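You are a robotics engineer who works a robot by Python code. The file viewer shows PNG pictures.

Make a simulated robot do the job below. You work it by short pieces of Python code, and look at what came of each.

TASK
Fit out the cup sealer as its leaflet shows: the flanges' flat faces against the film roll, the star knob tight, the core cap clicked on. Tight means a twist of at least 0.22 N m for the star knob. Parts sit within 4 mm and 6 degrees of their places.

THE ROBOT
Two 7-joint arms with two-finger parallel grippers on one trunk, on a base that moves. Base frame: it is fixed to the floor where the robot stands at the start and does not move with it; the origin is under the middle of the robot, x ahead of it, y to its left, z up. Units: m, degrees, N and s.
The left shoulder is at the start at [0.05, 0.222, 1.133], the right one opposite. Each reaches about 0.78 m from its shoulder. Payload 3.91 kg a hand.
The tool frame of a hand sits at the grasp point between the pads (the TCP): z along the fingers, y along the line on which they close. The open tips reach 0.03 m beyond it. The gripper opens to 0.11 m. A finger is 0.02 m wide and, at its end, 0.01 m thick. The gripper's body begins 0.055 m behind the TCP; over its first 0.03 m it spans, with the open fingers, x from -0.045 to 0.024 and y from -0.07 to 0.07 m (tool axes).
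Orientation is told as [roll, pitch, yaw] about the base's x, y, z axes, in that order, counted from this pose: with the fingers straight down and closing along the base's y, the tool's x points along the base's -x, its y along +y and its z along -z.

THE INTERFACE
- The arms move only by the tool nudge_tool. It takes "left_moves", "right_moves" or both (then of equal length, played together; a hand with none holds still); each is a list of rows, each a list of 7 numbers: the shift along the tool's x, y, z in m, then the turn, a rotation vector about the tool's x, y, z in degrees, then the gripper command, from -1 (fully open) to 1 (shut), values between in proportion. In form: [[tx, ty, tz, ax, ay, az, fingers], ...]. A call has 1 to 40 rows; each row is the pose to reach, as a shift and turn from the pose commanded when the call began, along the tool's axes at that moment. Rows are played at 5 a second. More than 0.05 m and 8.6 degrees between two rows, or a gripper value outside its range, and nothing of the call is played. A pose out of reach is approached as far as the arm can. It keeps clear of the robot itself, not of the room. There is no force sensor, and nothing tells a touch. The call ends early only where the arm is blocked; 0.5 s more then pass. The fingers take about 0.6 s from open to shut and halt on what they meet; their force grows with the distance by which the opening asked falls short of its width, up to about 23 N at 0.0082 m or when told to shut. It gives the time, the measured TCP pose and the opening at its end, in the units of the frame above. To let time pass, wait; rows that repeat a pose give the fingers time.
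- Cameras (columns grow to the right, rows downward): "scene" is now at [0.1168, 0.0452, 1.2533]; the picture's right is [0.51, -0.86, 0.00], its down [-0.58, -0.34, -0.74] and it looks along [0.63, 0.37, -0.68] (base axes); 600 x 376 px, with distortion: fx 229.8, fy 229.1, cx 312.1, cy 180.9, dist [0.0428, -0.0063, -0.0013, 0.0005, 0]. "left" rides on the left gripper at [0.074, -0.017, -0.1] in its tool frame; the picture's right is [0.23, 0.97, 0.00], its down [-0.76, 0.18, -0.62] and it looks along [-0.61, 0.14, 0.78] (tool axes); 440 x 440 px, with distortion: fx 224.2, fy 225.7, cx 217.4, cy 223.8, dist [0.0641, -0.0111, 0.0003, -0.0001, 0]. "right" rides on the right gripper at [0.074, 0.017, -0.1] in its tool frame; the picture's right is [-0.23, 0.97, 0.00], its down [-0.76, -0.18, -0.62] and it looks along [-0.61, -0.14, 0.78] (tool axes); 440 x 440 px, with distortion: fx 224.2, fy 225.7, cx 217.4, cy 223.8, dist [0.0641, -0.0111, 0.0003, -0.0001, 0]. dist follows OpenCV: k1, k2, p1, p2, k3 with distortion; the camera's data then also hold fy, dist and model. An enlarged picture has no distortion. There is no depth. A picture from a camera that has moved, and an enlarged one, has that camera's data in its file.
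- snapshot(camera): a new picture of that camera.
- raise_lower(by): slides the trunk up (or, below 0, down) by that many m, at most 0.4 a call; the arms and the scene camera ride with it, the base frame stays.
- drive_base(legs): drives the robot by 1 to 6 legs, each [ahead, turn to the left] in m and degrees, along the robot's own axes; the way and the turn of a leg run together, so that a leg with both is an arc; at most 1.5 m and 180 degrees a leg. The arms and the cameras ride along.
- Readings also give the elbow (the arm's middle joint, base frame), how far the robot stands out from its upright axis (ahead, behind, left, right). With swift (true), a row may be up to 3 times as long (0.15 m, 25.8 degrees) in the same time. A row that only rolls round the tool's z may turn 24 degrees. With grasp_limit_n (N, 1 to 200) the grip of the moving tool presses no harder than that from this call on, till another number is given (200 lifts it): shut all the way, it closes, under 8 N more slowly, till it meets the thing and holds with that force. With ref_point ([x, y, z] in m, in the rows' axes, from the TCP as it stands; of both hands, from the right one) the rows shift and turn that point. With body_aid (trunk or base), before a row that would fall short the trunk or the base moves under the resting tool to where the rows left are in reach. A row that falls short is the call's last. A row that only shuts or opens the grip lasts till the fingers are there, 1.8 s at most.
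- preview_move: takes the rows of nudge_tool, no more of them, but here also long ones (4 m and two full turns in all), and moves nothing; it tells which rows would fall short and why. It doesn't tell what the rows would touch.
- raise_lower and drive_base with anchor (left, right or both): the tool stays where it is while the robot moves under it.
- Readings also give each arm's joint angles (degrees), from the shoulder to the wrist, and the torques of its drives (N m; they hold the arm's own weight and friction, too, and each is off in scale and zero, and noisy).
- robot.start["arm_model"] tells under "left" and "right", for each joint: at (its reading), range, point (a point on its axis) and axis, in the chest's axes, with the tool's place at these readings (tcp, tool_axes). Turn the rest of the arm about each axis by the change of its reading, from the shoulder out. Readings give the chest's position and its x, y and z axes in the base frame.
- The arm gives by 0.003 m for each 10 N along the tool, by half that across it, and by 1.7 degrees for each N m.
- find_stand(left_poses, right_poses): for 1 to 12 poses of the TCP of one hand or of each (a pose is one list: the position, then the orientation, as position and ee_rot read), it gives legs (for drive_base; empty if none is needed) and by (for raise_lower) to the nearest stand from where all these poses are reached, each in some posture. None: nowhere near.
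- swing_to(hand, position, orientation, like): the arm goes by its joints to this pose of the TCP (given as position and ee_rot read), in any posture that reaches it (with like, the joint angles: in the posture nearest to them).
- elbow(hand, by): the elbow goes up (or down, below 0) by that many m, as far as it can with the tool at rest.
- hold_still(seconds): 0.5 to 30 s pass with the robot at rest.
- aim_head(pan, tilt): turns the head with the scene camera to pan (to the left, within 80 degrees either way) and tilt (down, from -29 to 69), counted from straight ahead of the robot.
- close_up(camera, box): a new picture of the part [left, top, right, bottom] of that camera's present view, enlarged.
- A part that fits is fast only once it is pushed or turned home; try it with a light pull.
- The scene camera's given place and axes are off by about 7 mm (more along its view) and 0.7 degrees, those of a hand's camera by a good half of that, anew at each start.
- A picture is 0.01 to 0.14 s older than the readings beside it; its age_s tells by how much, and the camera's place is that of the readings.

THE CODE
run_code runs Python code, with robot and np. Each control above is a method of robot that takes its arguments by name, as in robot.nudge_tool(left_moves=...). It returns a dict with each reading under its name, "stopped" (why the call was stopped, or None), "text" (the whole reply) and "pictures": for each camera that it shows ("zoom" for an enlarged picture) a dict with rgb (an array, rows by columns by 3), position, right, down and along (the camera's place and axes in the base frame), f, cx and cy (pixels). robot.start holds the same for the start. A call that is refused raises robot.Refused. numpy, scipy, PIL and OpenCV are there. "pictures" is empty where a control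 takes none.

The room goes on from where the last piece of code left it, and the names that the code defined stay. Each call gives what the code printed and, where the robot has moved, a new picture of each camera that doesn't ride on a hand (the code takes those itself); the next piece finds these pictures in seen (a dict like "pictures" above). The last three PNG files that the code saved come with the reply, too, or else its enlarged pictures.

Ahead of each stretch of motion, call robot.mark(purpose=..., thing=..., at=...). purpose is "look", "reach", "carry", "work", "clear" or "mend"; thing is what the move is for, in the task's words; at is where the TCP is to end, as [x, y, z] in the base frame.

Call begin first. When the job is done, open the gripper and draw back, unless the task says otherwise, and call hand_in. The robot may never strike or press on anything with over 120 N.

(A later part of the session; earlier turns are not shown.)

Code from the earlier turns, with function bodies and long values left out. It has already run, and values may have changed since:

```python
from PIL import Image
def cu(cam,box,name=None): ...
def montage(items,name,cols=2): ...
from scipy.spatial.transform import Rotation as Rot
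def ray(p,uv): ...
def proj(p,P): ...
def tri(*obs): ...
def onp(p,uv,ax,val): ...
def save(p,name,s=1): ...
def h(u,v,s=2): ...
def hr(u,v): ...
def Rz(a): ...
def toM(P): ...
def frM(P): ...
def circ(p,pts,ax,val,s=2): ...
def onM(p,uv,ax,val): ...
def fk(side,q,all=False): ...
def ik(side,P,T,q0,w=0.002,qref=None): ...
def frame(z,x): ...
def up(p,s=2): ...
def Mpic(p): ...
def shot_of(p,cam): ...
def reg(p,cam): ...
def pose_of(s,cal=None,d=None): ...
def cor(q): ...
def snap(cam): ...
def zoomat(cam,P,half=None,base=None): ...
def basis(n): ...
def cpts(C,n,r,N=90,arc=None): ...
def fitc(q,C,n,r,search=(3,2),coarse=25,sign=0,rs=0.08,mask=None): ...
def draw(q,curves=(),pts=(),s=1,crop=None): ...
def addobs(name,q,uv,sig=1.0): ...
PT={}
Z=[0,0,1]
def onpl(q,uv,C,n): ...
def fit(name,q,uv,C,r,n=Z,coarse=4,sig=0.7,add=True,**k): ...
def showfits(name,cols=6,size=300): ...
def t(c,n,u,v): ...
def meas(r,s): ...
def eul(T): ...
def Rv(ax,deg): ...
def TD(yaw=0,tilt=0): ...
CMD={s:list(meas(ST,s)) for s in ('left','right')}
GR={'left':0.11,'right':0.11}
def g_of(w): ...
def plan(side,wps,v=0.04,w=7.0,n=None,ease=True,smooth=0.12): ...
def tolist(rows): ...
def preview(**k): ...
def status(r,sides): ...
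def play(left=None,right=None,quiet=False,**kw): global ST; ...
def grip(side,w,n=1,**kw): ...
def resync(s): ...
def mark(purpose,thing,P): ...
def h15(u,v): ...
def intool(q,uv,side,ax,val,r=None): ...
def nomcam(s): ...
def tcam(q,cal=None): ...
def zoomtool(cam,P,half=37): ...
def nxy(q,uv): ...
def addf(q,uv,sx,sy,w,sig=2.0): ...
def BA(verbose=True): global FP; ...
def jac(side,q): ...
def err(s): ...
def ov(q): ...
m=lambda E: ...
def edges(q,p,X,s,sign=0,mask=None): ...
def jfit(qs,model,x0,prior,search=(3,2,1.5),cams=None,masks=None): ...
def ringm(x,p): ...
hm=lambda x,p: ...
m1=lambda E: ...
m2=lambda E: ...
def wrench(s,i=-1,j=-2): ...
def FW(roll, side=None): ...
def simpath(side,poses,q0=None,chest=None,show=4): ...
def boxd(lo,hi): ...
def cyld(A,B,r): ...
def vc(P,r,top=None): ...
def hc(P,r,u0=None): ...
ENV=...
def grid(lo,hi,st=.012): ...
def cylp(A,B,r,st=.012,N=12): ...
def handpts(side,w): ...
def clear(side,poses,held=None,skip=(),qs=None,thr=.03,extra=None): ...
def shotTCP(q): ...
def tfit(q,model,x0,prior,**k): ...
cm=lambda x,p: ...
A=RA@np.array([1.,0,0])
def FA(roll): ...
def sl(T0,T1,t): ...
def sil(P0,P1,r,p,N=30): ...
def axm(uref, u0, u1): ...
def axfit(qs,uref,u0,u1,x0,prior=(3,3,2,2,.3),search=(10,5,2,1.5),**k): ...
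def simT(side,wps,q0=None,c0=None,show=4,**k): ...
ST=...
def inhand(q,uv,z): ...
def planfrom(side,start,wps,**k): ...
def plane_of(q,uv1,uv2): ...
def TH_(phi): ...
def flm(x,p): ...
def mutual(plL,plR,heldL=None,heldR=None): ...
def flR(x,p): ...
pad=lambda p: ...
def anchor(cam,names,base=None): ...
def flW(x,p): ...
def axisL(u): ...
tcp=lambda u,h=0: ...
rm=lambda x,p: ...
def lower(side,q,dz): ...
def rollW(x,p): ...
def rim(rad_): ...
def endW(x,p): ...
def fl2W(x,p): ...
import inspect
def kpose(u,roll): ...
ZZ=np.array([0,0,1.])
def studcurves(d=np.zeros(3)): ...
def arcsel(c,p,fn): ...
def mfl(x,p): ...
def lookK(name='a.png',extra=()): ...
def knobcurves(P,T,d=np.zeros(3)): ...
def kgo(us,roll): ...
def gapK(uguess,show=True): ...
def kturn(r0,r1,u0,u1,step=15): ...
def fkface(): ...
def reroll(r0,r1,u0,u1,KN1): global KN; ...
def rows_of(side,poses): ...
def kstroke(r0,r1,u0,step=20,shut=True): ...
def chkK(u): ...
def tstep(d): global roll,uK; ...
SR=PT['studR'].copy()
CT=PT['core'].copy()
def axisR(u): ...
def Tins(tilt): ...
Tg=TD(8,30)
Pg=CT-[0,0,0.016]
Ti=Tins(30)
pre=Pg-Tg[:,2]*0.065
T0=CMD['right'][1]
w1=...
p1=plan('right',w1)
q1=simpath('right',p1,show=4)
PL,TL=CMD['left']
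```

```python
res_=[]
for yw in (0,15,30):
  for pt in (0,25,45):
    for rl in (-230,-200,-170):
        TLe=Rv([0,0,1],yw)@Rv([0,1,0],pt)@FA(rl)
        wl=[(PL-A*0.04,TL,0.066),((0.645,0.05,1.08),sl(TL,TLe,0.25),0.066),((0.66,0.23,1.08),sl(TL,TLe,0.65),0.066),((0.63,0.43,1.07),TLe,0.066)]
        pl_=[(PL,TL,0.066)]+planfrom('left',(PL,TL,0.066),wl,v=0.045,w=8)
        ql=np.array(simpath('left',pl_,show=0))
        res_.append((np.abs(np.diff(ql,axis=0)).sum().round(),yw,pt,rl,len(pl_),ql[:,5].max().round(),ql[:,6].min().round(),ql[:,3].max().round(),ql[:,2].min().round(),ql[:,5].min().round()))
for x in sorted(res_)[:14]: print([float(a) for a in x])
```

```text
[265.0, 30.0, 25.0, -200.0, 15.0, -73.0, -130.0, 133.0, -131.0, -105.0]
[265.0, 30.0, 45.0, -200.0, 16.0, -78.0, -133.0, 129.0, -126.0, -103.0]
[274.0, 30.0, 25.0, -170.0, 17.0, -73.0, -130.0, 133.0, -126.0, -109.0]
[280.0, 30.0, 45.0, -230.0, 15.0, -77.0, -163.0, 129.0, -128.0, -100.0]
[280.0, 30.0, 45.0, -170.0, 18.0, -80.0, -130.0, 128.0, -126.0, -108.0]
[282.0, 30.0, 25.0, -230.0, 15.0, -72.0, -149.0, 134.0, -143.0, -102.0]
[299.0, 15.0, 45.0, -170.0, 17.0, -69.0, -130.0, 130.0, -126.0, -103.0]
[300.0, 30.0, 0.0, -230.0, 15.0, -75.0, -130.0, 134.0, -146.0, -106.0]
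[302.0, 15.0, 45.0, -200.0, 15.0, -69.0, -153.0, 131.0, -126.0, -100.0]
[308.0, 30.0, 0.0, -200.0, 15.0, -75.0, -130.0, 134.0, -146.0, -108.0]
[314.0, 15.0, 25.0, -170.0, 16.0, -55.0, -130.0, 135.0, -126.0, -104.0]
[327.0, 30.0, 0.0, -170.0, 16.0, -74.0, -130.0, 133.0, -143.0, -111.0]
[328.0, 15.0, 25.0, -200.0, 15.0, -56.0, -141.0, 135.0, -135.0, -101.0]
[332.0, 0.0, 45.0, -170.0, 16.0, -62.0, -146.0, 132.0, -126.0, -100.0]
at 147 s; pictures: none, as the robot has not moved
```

```python
TLe=Rv([0,0,1],25)@Rv([0,1,0],30)@FA(-200)
wl=[(PL-A*0.045,TL,0.066),((0.640,0.05,1.08),sl(TL,TLe,0.25),0.066),((0.655,0.24,1.08),sl(TL,TLe,0.65),0.066),((0.63,0.46,1.07),TLe,0.066)]
pl_=[(PL,TL,0.066),(PL-A*0.018,TL,0.066)]+planfrom('left',(PL-A*0.018,TL,0.066),wl,v=0.045,w=8)
ql=simpath('left',pl_,show=4);clear('left',pl_,qs=ql,thr=0.05)
hold=(CMD['right'][0],CMD['right'][1],GR['right'])
pr_=[hold]*6+p1
n=max(len(pl_),len(pr_));pl2=pl_+[pl_[-1]]*(n-len(pl_));ql2=ql+[ql[-1]]*(n-len(ql));qr2=[np.array(ST['right_joint angles'])]*6+q1
mutual(pl2,pr_)
ch=np.array([.1675,-.007,1.135])
from scipy.spatial import cKDTree
def armpts(side,q,P,T,w):
    pts=fk(side,q,True)[2]+ch;H=np.concatenate([P+X@T.T for X in handpts(side,w).values()])
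    return np.r_[H,cylp(pts[3],pts[5],.05,.02),cylp(pts[1],pts[3],.06,.03)]
print([round(cKDTree(armpts('left',a,*b)).query(armpts('right',c,*d))[0].min(),3) for a,b,c,d in zip(ql2,pl2,qr2,pr_)])
r=preview(left=pl2,right=pr_)
```

```text
0 [ 0.687 -0.072  1.066] [ 115.   -9. -126.  100.   26.  -92. -130.] 0.0 0.0 [0.49 0.15 1.25]
4 [0.641 0.005 1.074] [ 117.    2. -123.  119.   28. -104. -119.] 0.0 0.0 [0.49 0.21 1.26]
8 [0.649 0.169 1.08 ] [ 120.   34. -126.  132.   26.  -97. -108.] 0.0 0.0 [0.44 0.37 1.26]
12 [0.644 0.333 1.076] [ 129.   71. -130.  133.   27.  -77. -116.] 0.0 0.0 [0.31 0.49 1.2 ]
16 [0.63 0.46 1.07] [ 134.   94. -127.  122.   40.  -65. -136.] 0.0 0.0 [0.22 0.51 1.13]
clearance mm: [(8, 'fing', 'knobOn', 0), (14, 'fing', 'hub2', 0), (22, 'fing', 'fl2', 0), (22, 'fing', 'spL', 0), (26, 'fing', 'rollOn', 0), (28, 'fing', 'studL', 0)]
mutual []
[np.float64(0.096), np.float64(0.1), np.float64(0.11), np.float64(0.139), np.float64(0.171), np.float64(0.209), np.float64(0.229), np.float64(0.232), np.float64(0.229), np.float64(0.231), np.float64(0.235), np.float64(0.238), np.float64(0.234), np.float64(0.232), np.float64(0.236), np.float64(0.239), np.float64(0.23), np.float64(0.215), np.float64(0.208), np.float64(0.212), np.float64(0.217)]
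every row is in reach
at 147 s; pictures: scene
```

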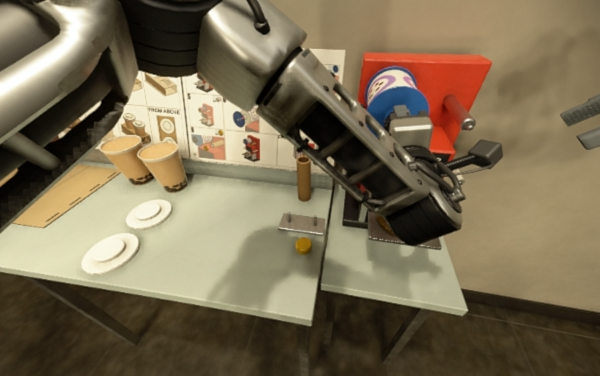

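```python
mark('clear','star knob',pl_[-1][0])
r=play(left=pl_)
x,im=gapK(0.7235)
qs_=zoomat('scene',axisL(0.71),45)
montage([im,np.array(Image.fromarray(qs_['rgb']).resize((704,441)))],'a.png')
```

```text
left at [0.6289 0.4594 1.0699] err mm [-1.1 -0.6 -0.1] deg [ 0.1  0.2 -0.2] w 0.066 
  q [125.8, 93.4, -117.8, 122.5, 41.0, -65.0, -136.7] tau [8.03, -6.94, 4.09, 0.33, -0.94, 0.27, 0.08] elbow [0.22 0.51 1.13]
t 150.6 stopped None chest z 1.133
gap fit: shift [-2.4 -0.8] face u 723.9 dz 0.8 res 0.34
at 151 s; pictures: scene, a.png
```

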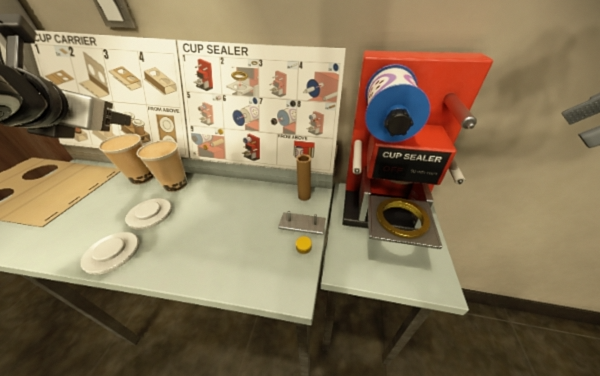

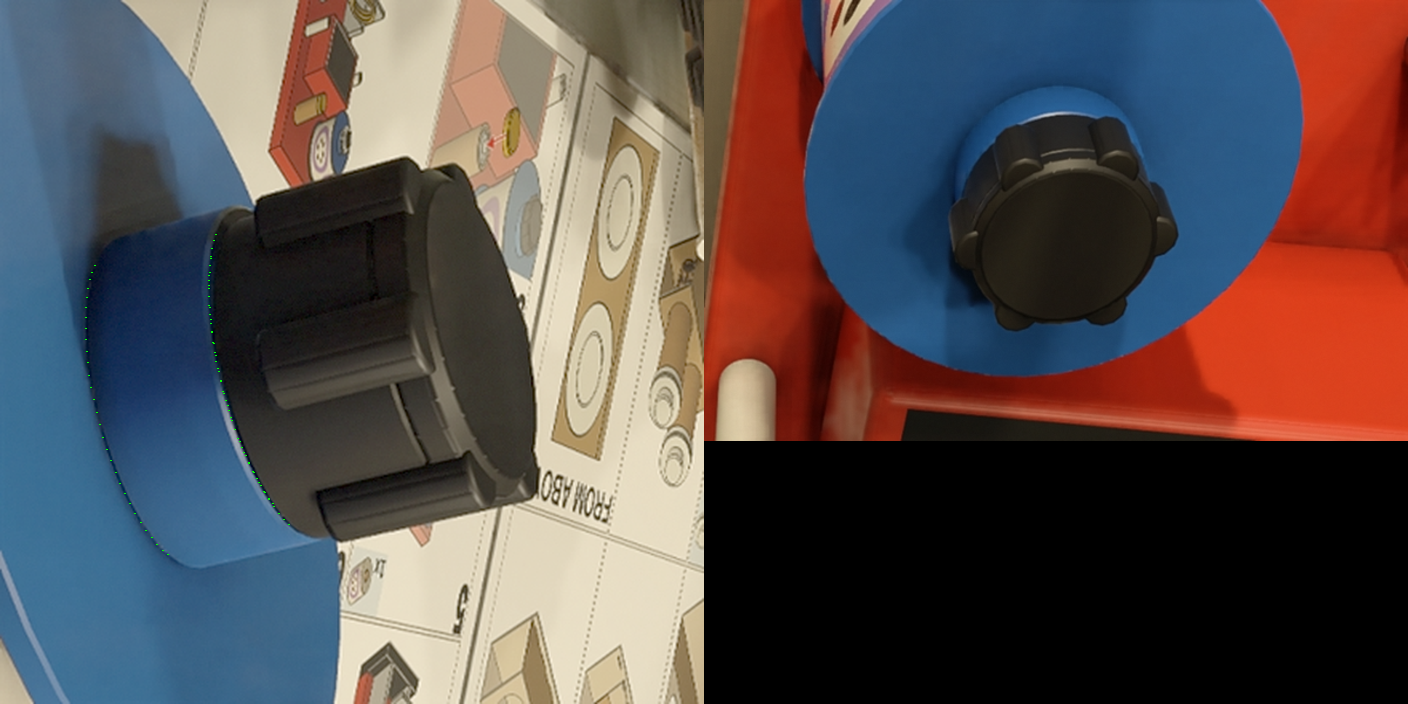

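```python
def spRc(d=np.zeros(3)):
    return [cpts(axisR(SR[0])+d,A,0.0042,40),cpts(axisR(0.760)+d,A,0.0125),cpts(axisR(0.888)+d,A,0.0125)]
qa=zoomat('right',axisR(0.765),60);qb=zoomat('scene',axisR(0.80),40);qc=zoomat('scene',CT-[0,0,0.06],50)
b=snap('right');print(proj(cor(b),SR))
ims=[draw(qa,[proj(cor(qa),c) for c in spRc()],s=1.5),draw(qb,[proj(cor(qb),c) for c in spRc()],s=1.15),
     draw(qc,[proj(cor(qc),c) for c in (cpts(CT,Z,0.018),cpts(CT*[1,1,0]+[0,0,0.8015],Z,0.018))],s=1.15)]
z1=robot.close_up(camera='scene',box=[232,95,332,165])['pictures']['zoom'];z2=robot.close_up(camera='scene',box=[185,125,285,175])['pictures']['zoom']
ims.append(z2['rgb']);ims.append(z1['rgb'])
montage(ims,'a.png')
```

```text
[[166.8435 192.6731]]
at 151 s; pictures: a.png
```

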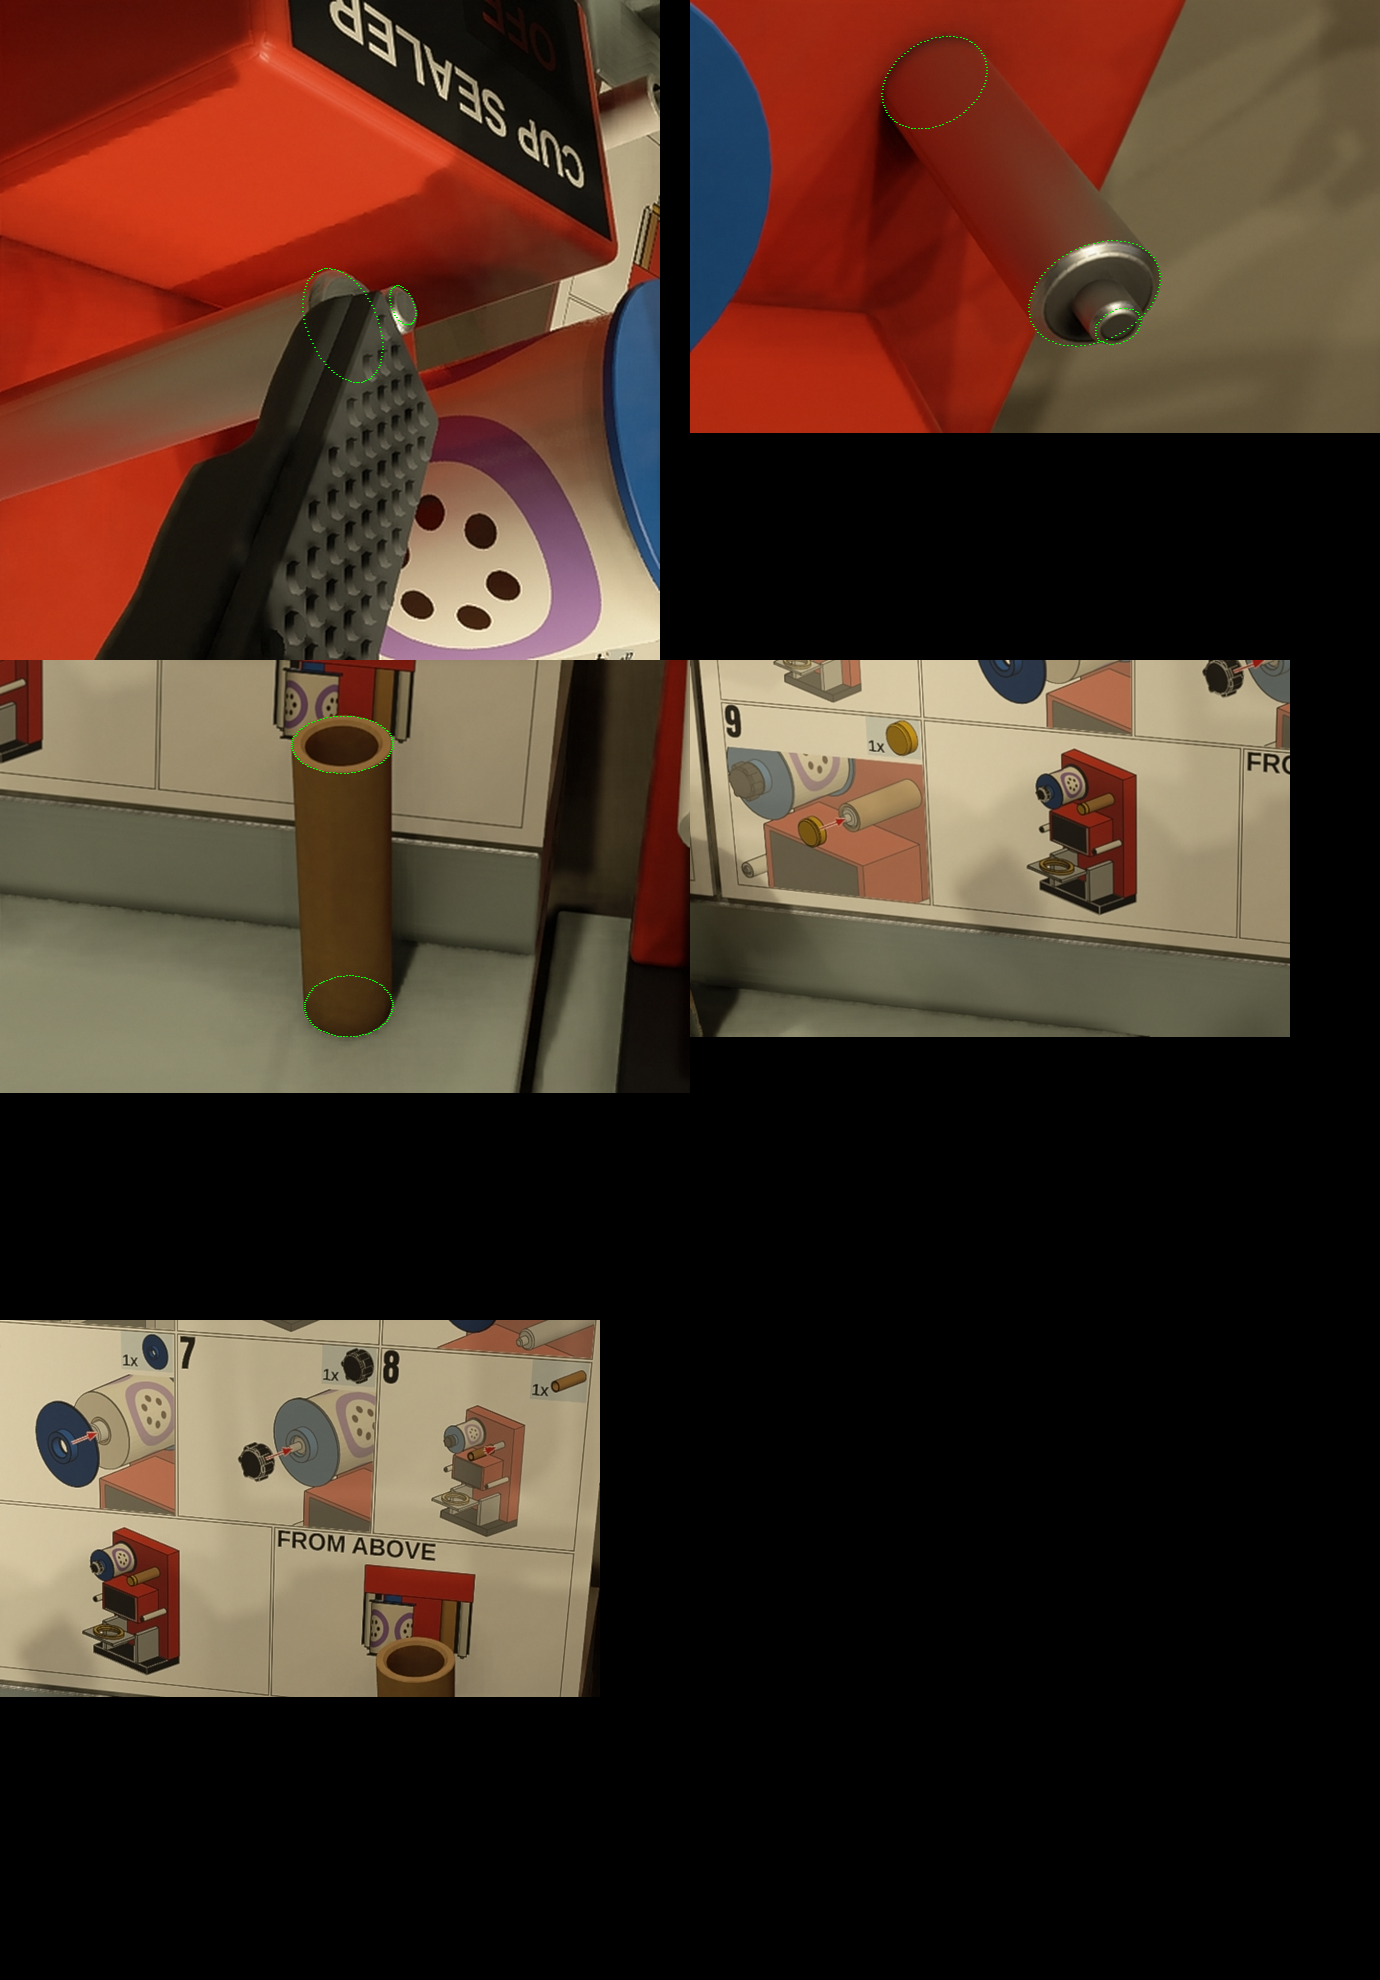

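```python
mark('reach','cardboard core',Pg)
r=play(right=p1)
qc=zoomat('right',CT-[0,0,0.03],85)
pc=cor(qc)
xc,res=jfit([qc],cm,[*(CT*1e3),18.0],[4,4,0.5,0.3],search=(8,4,2,1.5));print(xc,res,CT)
Image.fromarray(draw(qc,[proj(pc,c) for c in cm(xc,None)+[cpts(CT*[1,1,0]+[0,0,0.8015],Z,0.018)]],s=2)).save('a.png')
Pm,Tm=meas(ST,'right')
xt,res=tfit(qc,lambda x,p:[cpts(x[:3]*1e-3,Tg.T@ZZ,0.018)],Tm.T@(xc[:3]*1e-3-Pm)*1e3,[3,3,3],search=(4,2,1.5));print('tool',xt,'want',Tg.T@(CT-pre)*1e3)
```

```text
right at [0.7306 0.1078 0.9703] err mm [-0.9 -0.  -0.2] deg [-0.1  0.1  0.2] w 0.0681 
  q [105.3, -12.2, -116.2, 58.9, 90.7, -59.5, 67.0] tau [14.21, 1.79, 4.8, -2.56, -0.35, 0.3, -0.14] elbow [ 0.5  -0.15  1.2 ]
t 154.1 stopped None chest z 1.1363
[763.7589 112.8435 930.2804  18.0597] 0.24566448862463452 [0.7637 0.1124 0.9302]
tool [-7.6731  0.9339 49.7747] want [-8.     -0.     51.1436]
at 154 s; pictures: scene, a.png
```

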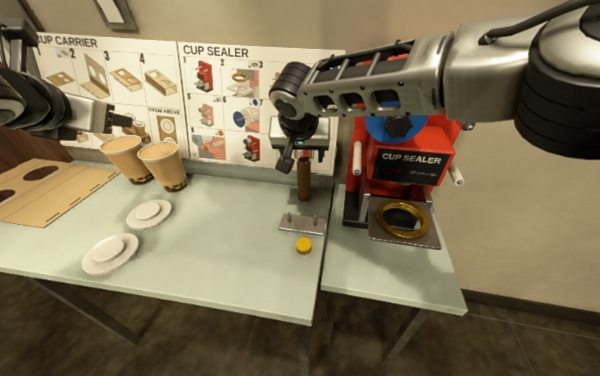

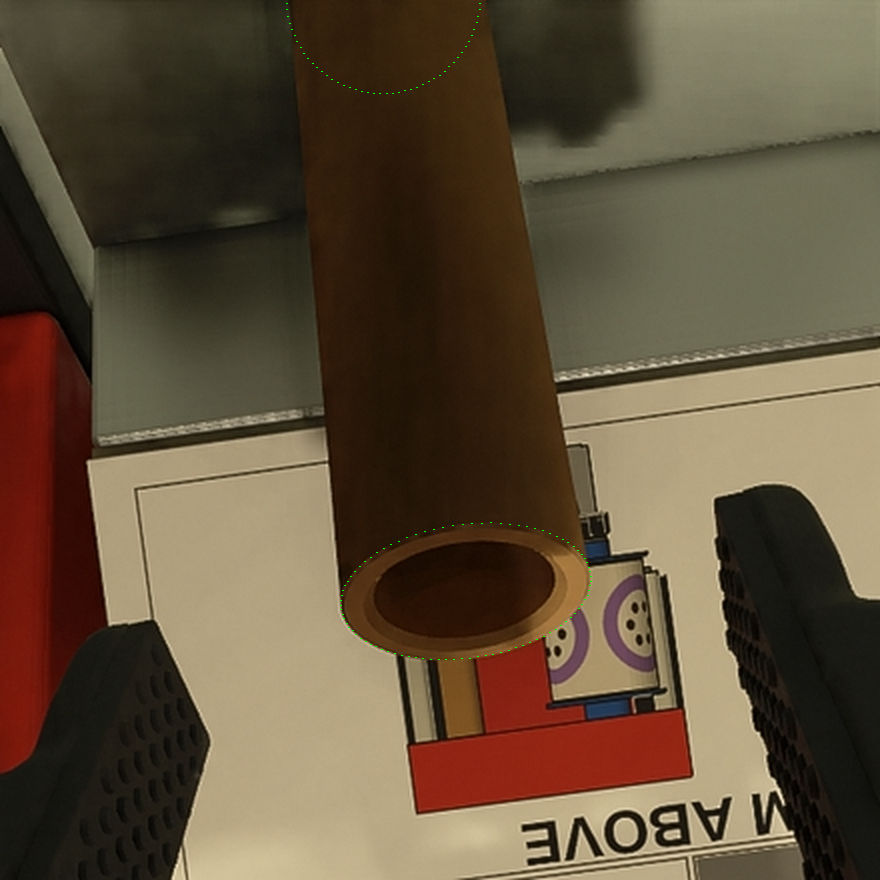

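```python
Pg2=Pg+Tg@np.array([0.0003,0.0007,-0.0005])
mark('reach','cardboard core',Pg2)
ps=plan('right',[(Pg2,Tg,0.056)],v=0.022)
r=play(right=ps+[(Pg2,Tg,0.0)],grasp_limit_n=200)
qh=zoomtool('right',np.array([0.025,0,0.045]),110)
dC=Tg.T@(-ZZ)
top_t=Tg.T@(CT-Pg2)
print(dC,top_t)
Image.fromarray(draw(qh,[proj(tcam(qh),cpts(top_t+dC*s,dC,0.018)) for s in (0,0.1287)],s=2)).save('a.png')
```

```text
right at [0.7618 0.1131 0.9143] err mm [-1.2  0.1 -0.2] deg [-0.1 -0.2  0. ] w 0.0346 
  q [94.5, -17.6, -117.7, 43.0, 88.1, -55.8, 59.6] tau [15.34, 0.14, 4.43, -2.06, -0.38, 0.29, -0.11] elbow [ 0.5  -0.12  1.15]
t 156.3 stopped None chest z 1.1363
[0.5   0.    0.866] [-0.0083 -0.0007 -0.0134]
at 156 s; pictures: scene, a.png
```

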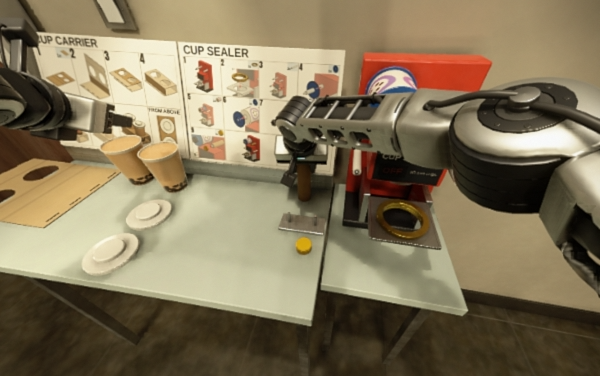

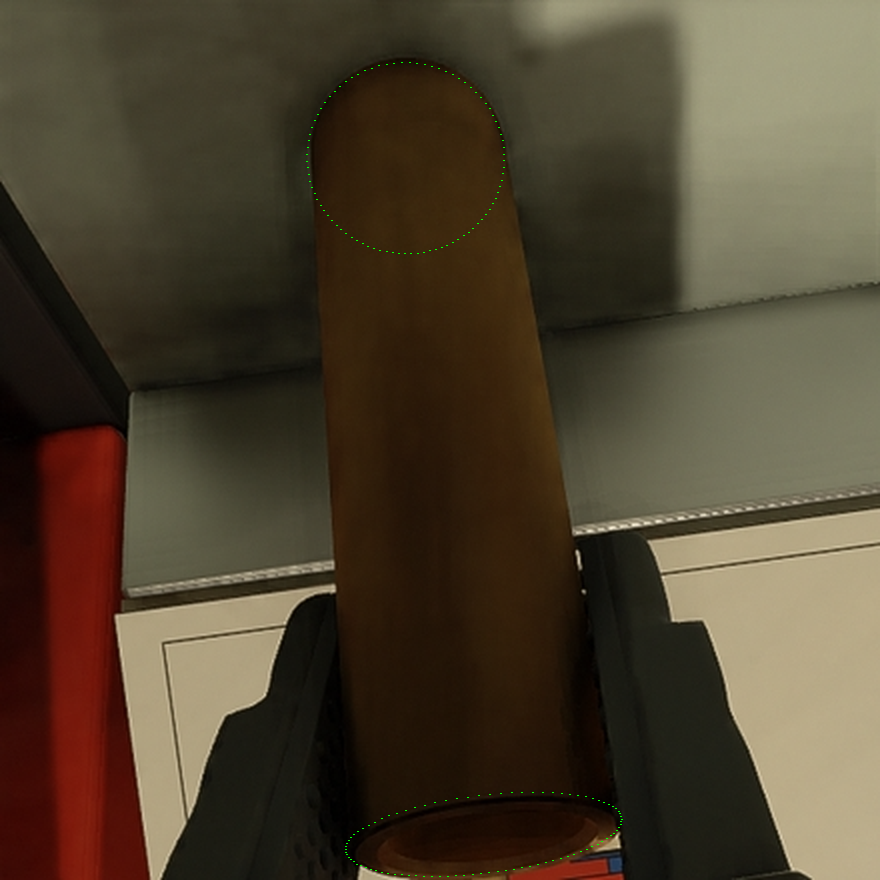

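```python
ENV.pop('core')
top_t=np.array([-0.0080,-0.0003,-0.0134]);LC=0.1287
far_t=top_t+dC*LC
heldC=cylp(top_t,far_t,0.018,0.01)
def cpose(ufar,T=None): 
    T=Ti if T is None else T
    return axisR(ufar)-T@far_t,T
print(Ti@dC,A)
Pe,Te=cpose(0.733)
Ty=TD(60,30)
def mid(t,extra_yaw): return Rv([0,0,1],extra_yaw)@sl(Tg,Ti,t)
for ey in (0,15):
    w2=[(Pg2+[-0.012,0,0.06],Tg,0.0),((0.665,0.075,1.045),mid(0.08,ey*.5),0.0),((0.612,-0.07,1.07),mid(0.28,ey),0.0),((0.605,-0.19,1.06),mid(0.7,ey*.6),0.0),(Pe-A*0.012,Ti,0.0),(Pe,Ti,0.0)]
    p2=plan('right',w2);print(ey,len(p2))
    q2=simpath('right',p2,show=3);clear('right',p2,held=heldC,qs=q2,thr=0.05,skip=(('held','table'),))
    r=robot.preview_move(right_moves=tolist(rows_of('right',p2)));print(r['text'][:300])
```

```text
[ 1.      0.0079 -0.    ] [1.     0.0079 0.    ]
0 23
0 [0.759 0.113 0.935] [  97.  -17. -116.   45.   89.  -58.   60.] 0.0 0.0 [ 0.5  -0.13  1.16]
3 [0.699 0.085 1.016] [ 114.   -6. -114.   76.   87.  -62.   72.] 0.0 0.0 [ 0.49 -0.18  1.25]
6 [0.642 0.009 1.056] [ 128.    9. -116.  106.   78.  -64.   79.] 0.0 0.0 [ 0.46 -0.26  1.31]
9 [ 0.615 -0.077  1.067] [ 136.   23. -124.  129.   59.  -65.   79.] 0.0 0.0 [ 0.42 -0.33  1.33]
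12 [ 0.608 -0.131  1.065] [ 138.   33. -136.  141.   33.  -66.   74.] 0.0 0.0 [ 0.4  -0.38  1.32]
14 [ 0.607 -0.163  1.062] [ 138.   43. -145.  143.   13.  -64.   65.] 8.4 0.6 [ 0.38 -0.42  1.29]
15 [ 0.606 -0.176  1.061] [ 134.   51. -146.  143.    3.  -61.   57.] 11.8 0.7 [ 0.37 -0.45  1.26]
16 [ 0.606 -0.186  1.059] [ 131.   59. -146.  143.   -7.  -57.   49.] 10.6 0.9 [ 0.35 -0.48  1.23]
17 [ 0.606 -0.194  1.057] [ 128.   66. -146.  143.  -15.  -52.   42.] 6.1 0.7 [ 0.33 -0.5   1.2 ]
18 [ 0.606 -0.199  1.055] [ 126.   71. -146.  143.  -22.  -49.   38.] 0.0 0.0 [ 0.31 -0.51  1.19]
21 [ 0.611 -0.208  1.05 ] [ 122.   78. -146.  136.  -48.  -34.   40.] 0.0 0.0 [ 0.29 -0.52  1.16]
22 [ 0.62  -0.208  1.05 ] [ 121.   76. -145.  134.  -50.  -34.   43.] 0.0 0.0 [ 0.3  -0.52  1.16]
clearance mm: [(15, 'held', 'studR', 22), (29, 'held', 'spR', 22), (34, 'fing', 'leaflet', 0), (38, 'body', 'leaflet', 0), (41, 'held', 'leaflet', 0), (42, 'fing', 'knobOn', 8), (44, 'held', 'knobOn', 8), (46, 'body', 'fl2', 3)]
right hand would fall short: row 15, 16, 17, 18, 19, 20 (row 15: joint 4 at its end (1 is at the shoulder); short by 0.009 m and 3.0 degrees; another posture of the arm reaches the last pose; with body_aid the robot looks for a place from which the rows are in reach)
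15 22
0 [0.759 0.113 0.935] [  97.  -17. -116.   45.   89.  -58.   60.] 0.0 0.0 [ 0.5  -0.13  1.16]
3 [0.699 0.085 1.016] [ 114.   -4. -114.   78.   86.  -60.   69.] 0.0 0.0 [ 0.49 -0.19  1.25]
6 [0.642 0.01  1.056] [ 126.   14. -116.  109.   74.  -58.   70.] 0.0 0.0 [ 0.46 -0.28  1.3 ]
9 [ 0.615 -0.076  1.067] [ 133.   32. -123.  131.   53.  -56.   65.] 0.0 0.0 [ 0.42 -0.37  1.31]
12 [ 0.608 -0.134  1.065] [ 133.   48. -134.  141.   26.  -55.   56.] 0.0 0.0 [ 0.38 -0.44  1.27]
14 [ 0.606 -0.167  1.062] [ 132.   60. -141.  143.    7.  -49.   46.] 3.0 0.4 [ 0.35 -0.48  1.23]
15 [ 0.606 -0.18   1.06 ] [ 131.   66. -143.  143.   -2.  -46.   42.] 2.5 0.3 [ 0.33 -0.5   1.21]
18 [ 0.608 -0.201  1.054] [ 126.   76. -146.  140.  -30.  -37.   37.] 0.0 0.0 [ 0.29 -0.52  1.17]
21 [ 0.62  -0.208  1.05 ] [ 120.   77. -144.  134.  -50.  -34.   42.] 0.0 0.0 [ 0.3  -0.52  1.16]
clearance mm: [(15, 'held', 'studR', 21), (29, 'held', 'spR', 21), (34, 'fing', 'leaflet', 0), (38, 'body', 'leaflet', 0), (41, 'held', 'leaflet', 0), (42, 'held', 'knobOn', 9), (44, 'fing', 'knobOn', 8), (46, 'body', 'fl2', 3)]
every row is in reach
at 156 s; pictures: scene
```

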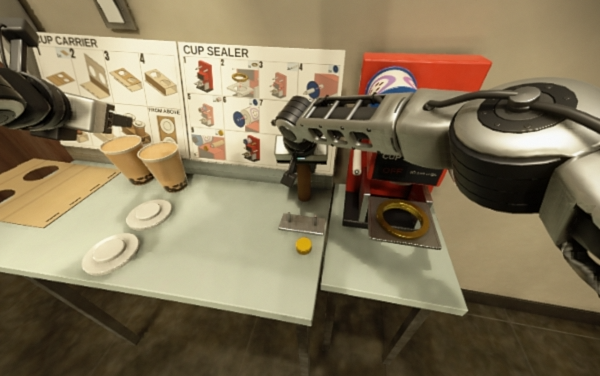

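```python
ey=20
w2=[(Pg2+[-0.012,0,0.06],Tg,0.0),((0.665,0.075,1.045),mid(0.08,ey*.5),0.0),((0.618,-0.07,1.065),mid(0.28,ey),0.0),((0.617,-0.19,1.056),mid(0.68,ey*.65),0.0),(Pe-A*0.006,Ti,0.0),(Pe,Ti,0.0)]
p2=plan('right',w2);print(ey,len(p2))
q2=np.array(simpath('right',p2,show=0));print(q2.max(0).round(),q2.min(0).round());clear('right',p2,held=heldC,qs=q2,thr=0.05,skip=(('held','table'),))
r=robot.preview_move(right_moves=tolist(rows_of('right',p2)));print(r['text'][:300])
if 'every row' in r['text'] and q2[:,3].max()<142.9:
    mark('carry','cardboard core',Pe)
    r=play(right=p2)
    def lookC(name='a.png'):
        Pm,Tm=meas(ST,'right');far=Pm+Tm@far_t
        qa=zoomtool('right',far_t+dC*0.012,48);qb=zoomat('scene',far,45)
        cc=[cpts(far,Tm@dC,0.018),cpts(Pm+Tm@top_t,Tm@dC,0.018)]
        montage([draw(qa,[proj(cor(qa),c) for c in spRc()+cc],s=1.7),draw(qb,[proj(cor(qb),c) for c in spRc()+cc],s=1.25)],name)
        return qa,qb
    qa,qb=lookC()
```

```text
20 22
[ 131.   79. -114.  140.   89.  -33.   68.] [  97.  -17. -140.   45.  -49.  -59.   36.]
clearance mm: [(15, 'held', 'studR', 21), (29, 'held', 'spR', 21), (34, 'fing', 'leaflet', 0), (38, 'body', 'leaflet', 0), (38, 'held', 'knobOn', 10), (41, 'fing', 'knobOn', 8), (41, 'held', 'leaflet', 0), (46, 'body', 'fl2', 3), (47, 'held', 'box', 17), (48, 'body', 'knobOn', 5), (50, 'held', 'fl2', 12)]
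every row is in reach
right at [ 0.6198 -0.2081  1.0486] err mm [-0.1  0.1 -1.6] deg [0.2 0.1 0.1] w 0.0346 
  q [99.2, 81.1, -120.7, 134.6, -45.8, -29.3, 35.1] tau [6.81, -1.22, 7.06, 1.55, -0.45, -0.45, -0.09] elbow [ 0.28 -0.52  1.13]
t 161.0 stopped None chest z 1.1344
at 161 s; pictures: scene, a.png
```

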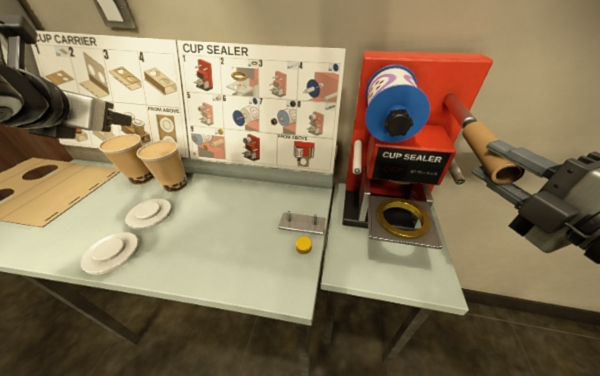

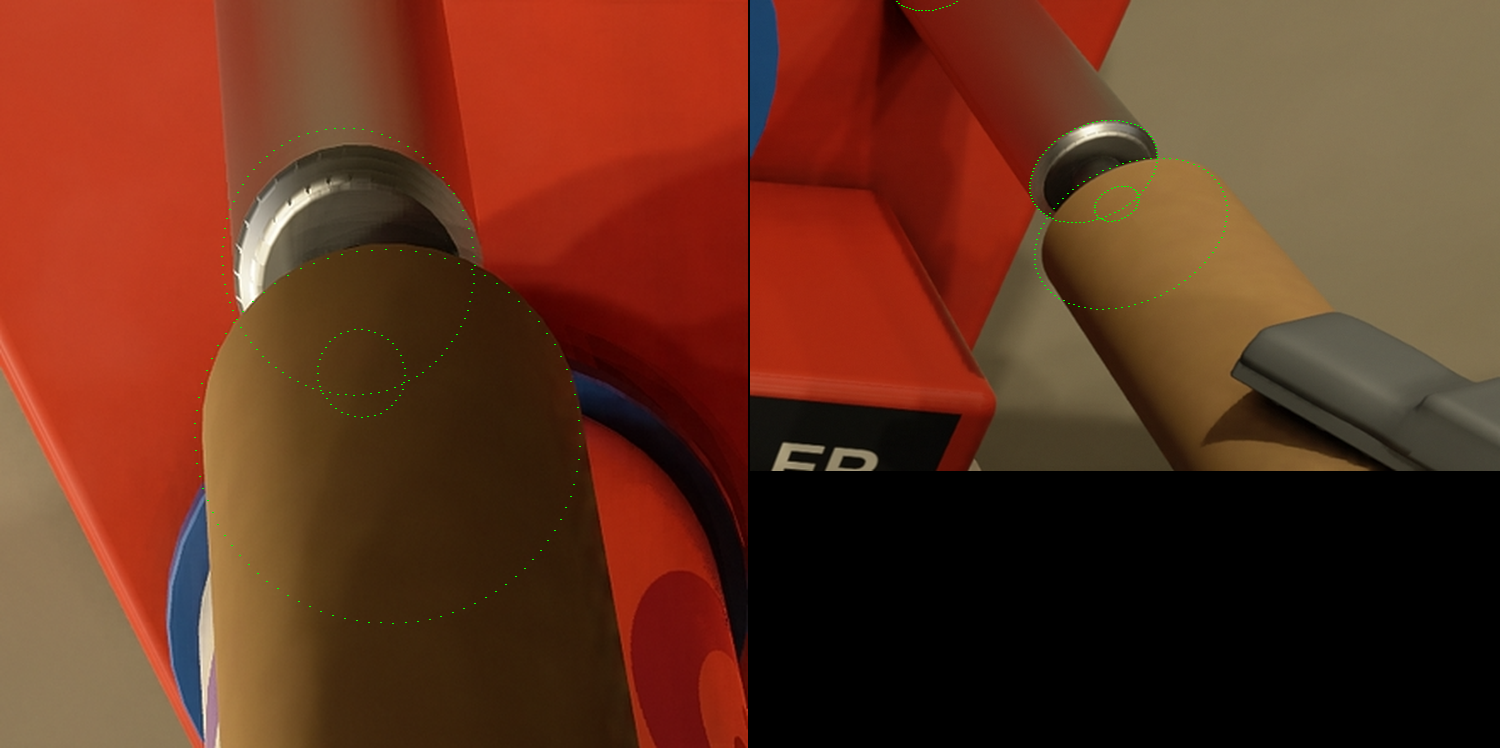

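```python
def facing(C,n,r,campos,a0,a1,N=30):
    n=n/np.linalg.norm(n);d=campos-C;d=d-n*(d@n);d/=np.linalg.norm(d);e=np.cross(n,d)
    a=np.radians(np.linspace(a0,a1,N));return C+r*(np.outer(np.cos(a),d)+np.outer(np.sin(a),e))
print(qa['f'],qb['f'],far_t)
```

```text
1047.0 1554.1 [ 0.0563 -0.0003  0.0981]
at 161 s; pictures: none, as the robot has not moved
```

```python
def alignC(ufar,show=True,uhid=None):
    Pm,Tm=meas(ST,'right');far0=Pm+Tm@far_t;n0=Tm@dC
    qh=zoomtool('right',far_t-dC*0.015,105);qs=zoomat('scene',axisR(0.725),62)
    qh['rgb']=(255*(qh['rgb']/255.)**0.75).astype(np.uint8)
    V_=np.cross(ZZ,A)
    out={}
    for nm,q in (('hand',qh),('scene',qs)):
        p=cor(q)
        def msp(x,p):
            d=A*x[0]*1e-3+V_*x[1]*1e-3+ZZ*x[2]*1e-3
            return sil(axisR(0.765)+d,axisR(0.86)+d,0.0125,p,25)+[facing(axisR(0.7615)+d,A,0.0125,p['position'],-70,70)]
        xs,e=jfit([q],msp,[0,0,0],[0.7,3,3],search=(8,4,2,1.5));out[nm]=(xs,e,[proj(p,c) for c in msp(xs,p)])
        print(nm,'spindle shift',xs.round(2),round(e,2))
    # shift cameras so that the spindle matches
    cams=[]
    for nm,q in (('hand',qh),('scene',qs)):
        p=dict(cor(q));xs=out[nm][0];p['position']=p['position']-(A*xs[0]+V_*xs[1]+ZZ*xs[2])*1e-3;cams.append(p)
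    def mc(x,p):
        F=axisR(x[0]*1e-3)+V_*x[1]*1e-3+ZZ*x[2]*1e-3;n=A+V_*np.radians(x[3])+ZZ*np.radians(x[4]);n/=np.linalg.norm(n)
        return sil(F-n*0.003,F-n*0.07,0.018,p,25)+[facing(F,n,0.018,p['position'],-75,75)]
    x,e=jfit([qh,qs],mc,[ufar*1e3,0,0,0,0],[1.5,3,3,2,2],search=(10,5,2,1.5),cams=cams)
    print('core far end u,dv,dz,yaw,pitch',x.round(2),round(e,2))
    montage([draw(q,[proj(p,c) for c in mc(x,p)]+out[nm][2],s=s) for nm,q,p,s in zip(('hand','scene'),(qh,qs),cams,(1.7,1.25))],'a.png')
    return x
xC=alignC(0.733)
```

```text
hand spindle shift [-3.27  0.59 -0.7 ] 0.11
scene spindle shift [-1.71 -0.07  0.04] 0.26
core far end u,dv,dz,yaw,pitch [735.05  -1.22  -1.56  -0.52  -0.57] 0.32
at 161 s; pictures: a.png
```

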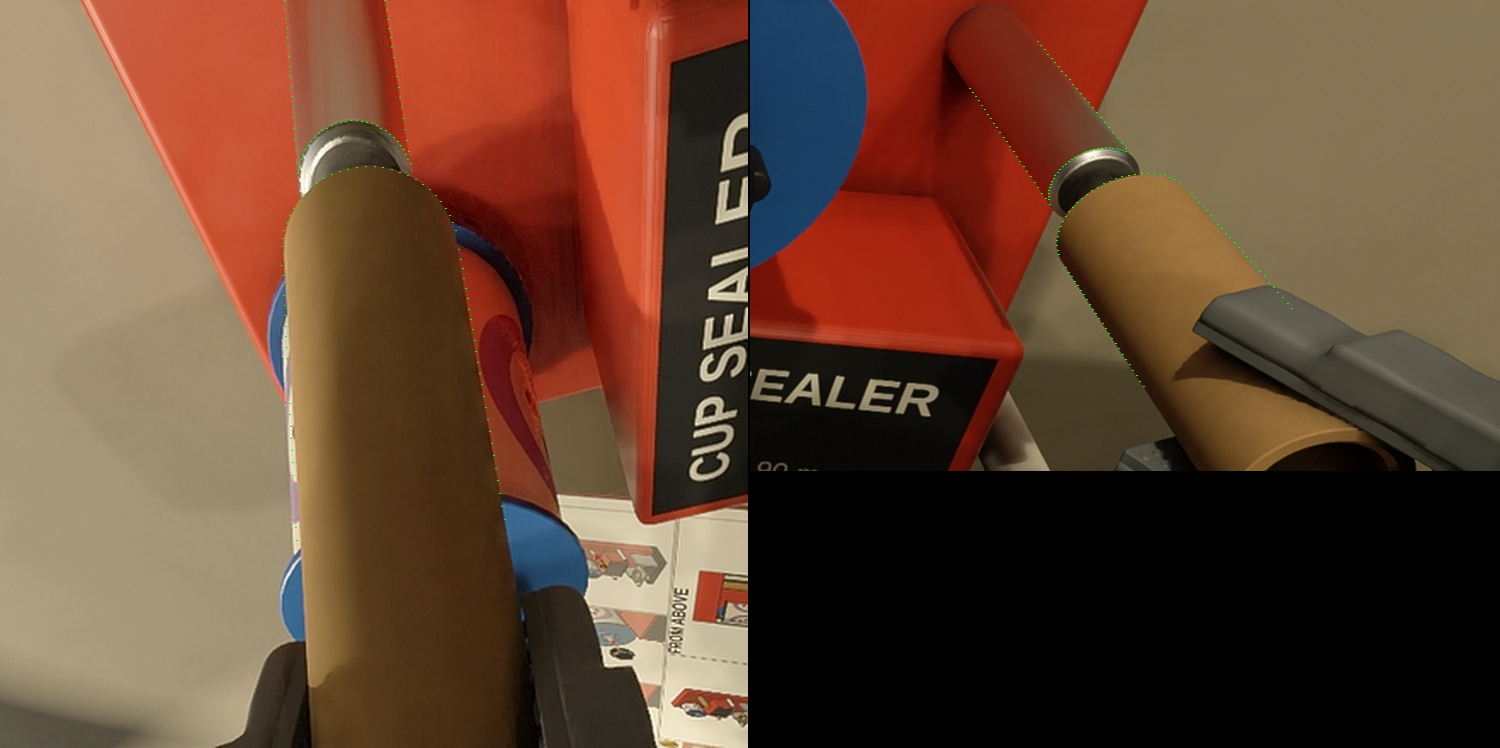

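```python
V_=np.cross(ZZ,A)
Pc,Tc=CMD['right']
F=axisR(0.7335)+V_*xC[1]*1e-3+ZZ*xC[2]*1e-3;n=A+V_*np.radians(xC[3])+ZZ*np.radians(xC[4]);n/=np.linalg.norm(n)
far_t=Tc.T@(F-Pc);dC=Tc.T@n;top_t=far_t-dC*LC
ax=np.cross(n,A);Ti2=Rot.from_rotvec(ax).as_matrix()@Tc;print(Ti2@dC,far_t,top_t)
def cgo(us): return [cpose(u,Ti2)+(0.0,) for u in us]
mark('carry','cardboard core',cpose(0.772,Ti2)[0])
r=play(right=cgo([0.742,0.752,0.759,0.765,0.772]))
print(wrench('right'))
qh=zoomtool('right',far_t-dC*0.015,105);qs=zoomat('scene',axisR(0.76),62)
montage([draw(qh,[proj(tcam(qh),cpts(far_t,dC,0.018))],s=1.6),draw(qs,[proj(cor(qs),cpts(axisR(0.772),A,0.018))],s=1.2)],'a.png')
```

```text
[ 1.      0.0079 -0.    ] [0.0577 0.0013 0.0979] [-0.0077 -0.     -0.013 ]
right at [ 0.659  -0.2083  1.0485] err mm [ 0.6 -0.6 -2.1] deg [0.3 0.2 0. ] w 0.0346 
  q [98.5, 74.6, -119.1, 126.1, -49.5, -28.2, 42.3] tau [8.35, -1.5, 6.77, 0.97, -0.36, -0.71, -0.09] elbow [ 0.32 -0.51  1.14]
t 162.5 stopped None chest z 1.1363
[-2.6637 -1.0241 -1.7304  0.1834 -0.2972  0.2478]
at 162 s; pictures: scene, a.png
```

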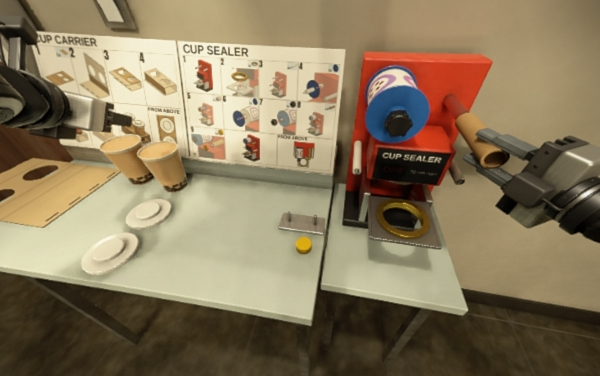

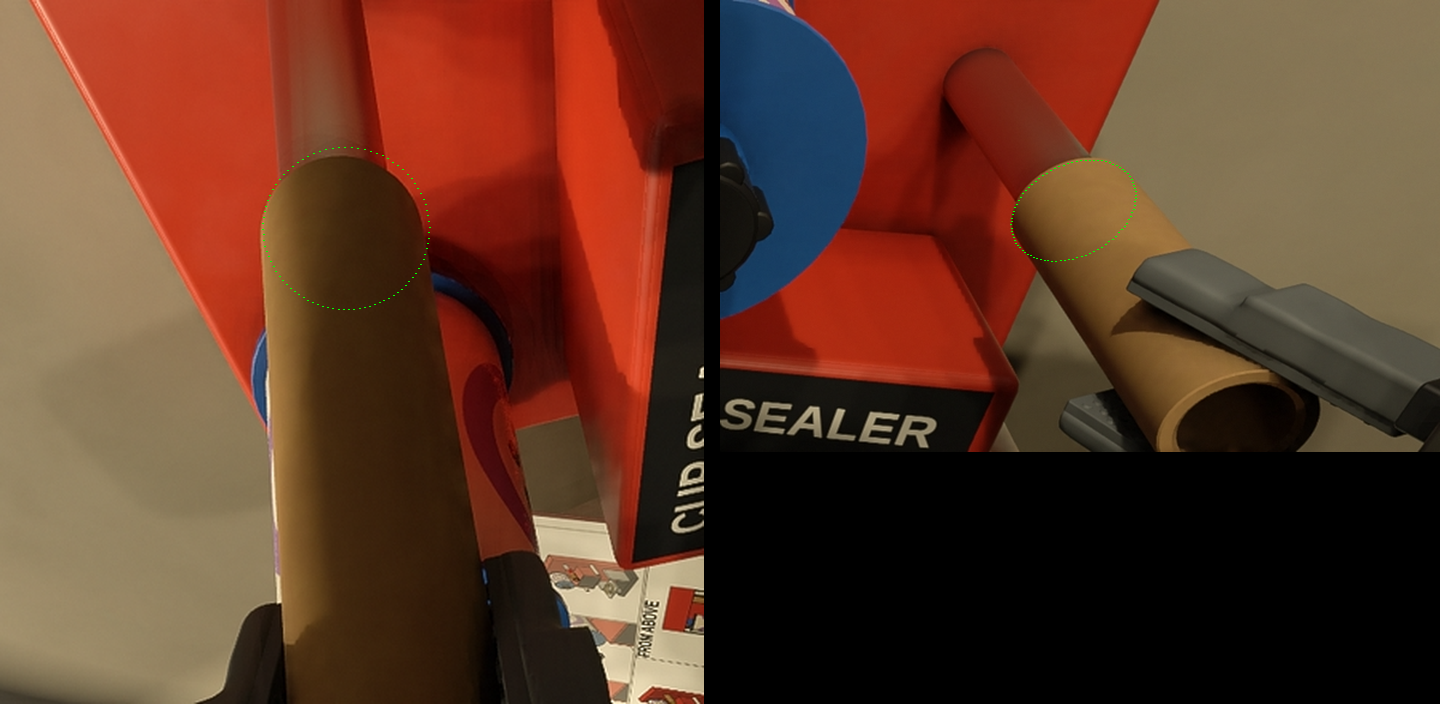

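```python
us=[0.781,0.795,0.811,0.827,0.843,0.858,0.871,0.880,0.885]
ps=cgo(us);qq=simpath('right',ps,show=0);clear('right',ps,qs=qq,thr=0.04)
mark('carry','cardboard core',ps[-1][0])
r=play(right=ps)
print(wrench('right'))
def fkR(pt):
    q=np.array(ST['right_joint angles']);o=fk('right',q);return (o[0]+np.array([.1675,-.007,1.135])+o[1]@pt).round(4)
print(fkR(far_t))
def lookC2():
    qh=zoomtool('right',far_t-dC*0.01,60);qs=zoomat('scene',axisR(0.81),56)
    qh['rgb']=(255*(qh['rgb']/255.)**0.7).astype(np.uint8)
    montage([draw(qh,[proj(tcam(qh),cpts(far_t,dC,0.018))],s=1.6),draw(qs,[proj(cor(qs),cpts(axisR(u),A,0.018)) for u in (0.888,0.888-LC)],s=1.4)],'a.png');return qh,qs
c1=lookC2()
```

```text
clearance mm: [(-10, 'fing', 'spR', 6), (-3, 'fing', 'studR', 5), (32, 'body', 'studR', 8)]
right at [ 0.7716 -0.2059  1.0494] err mm [ 0.2  1.  -1.2] deg [0.3 0.2 0. ] w 0.0349 
  q [93.5, 58.4, -110.7, 100.3, -60.0, -21.1, 60.3] tau [11.27, -1.34, 8.06, 0.4, -0.23, -0.93, -0.03] elbow [ 0.39 -0.47  1.13]
t 164.7 stopped None chest z 1.133
[-1.41    0.1513 -6.0238  0.5195 -0.9734  0.1589]
[ 0.8837 -0.2063  1.0512]
at 165 s; pictures: scene, a.png
```

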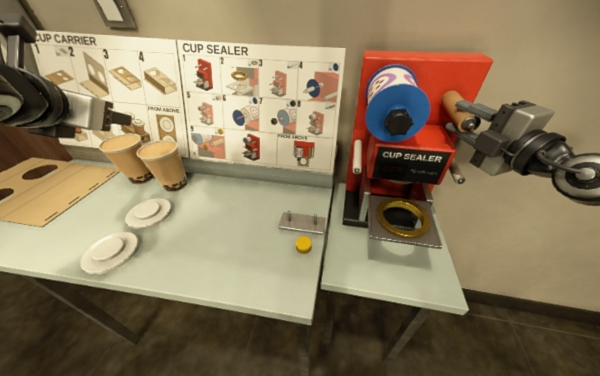

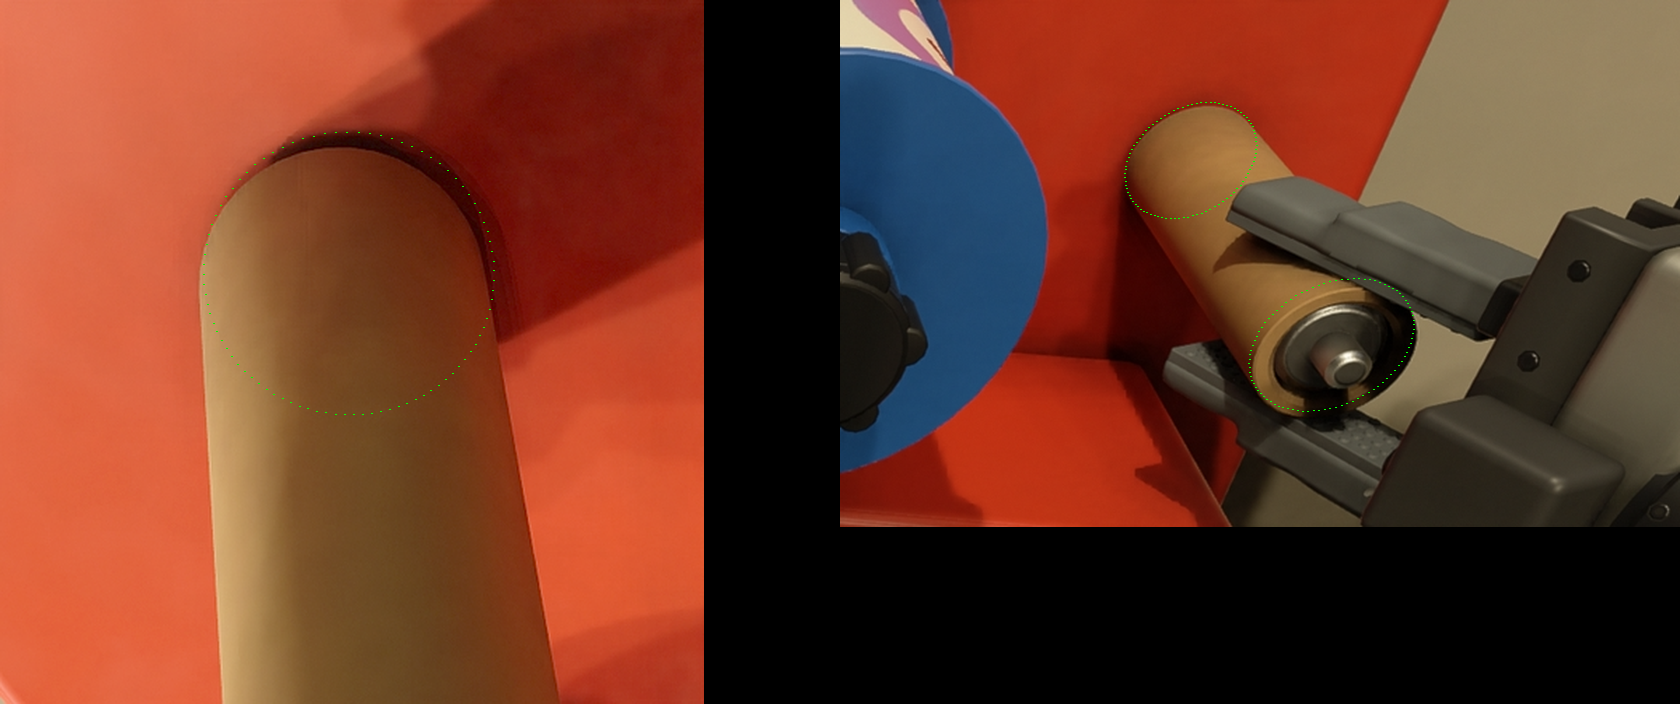

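```python
ps=cgo([0.8885,0.8915])
mark('work','cardboard core',ps[-1][0])
f0=fkR(far_t)
r=play(right=ps)
print(wrench('right'),f0,fkR(far_t))
c2=lookC2()
```

```text
right at [ 0.7738 -0.2075  1.0497] err mm [-4.1 -0.7 -0.9] deg [0.3 0.3 0. ] w 0.0349 
  q [92.9, 58.0, -110.0, 99.1, -61.1, -20.5, 61.5] tau [12.42, -0.23, 8.12, -1.78, 0.09, -1.1, -0.17] elbow [ 0.39 -0.47  1.14]
t 165.2 stopped None chest z 1.1346
[-4.5937  0.7959 -2.1782  0.5843 -0.7058  0.6554] [ 0.8837 -0.2063  1.0512] [ 0.888  -0.2082  1.05  ]
at 165 s; pictures: scene, a.png
```

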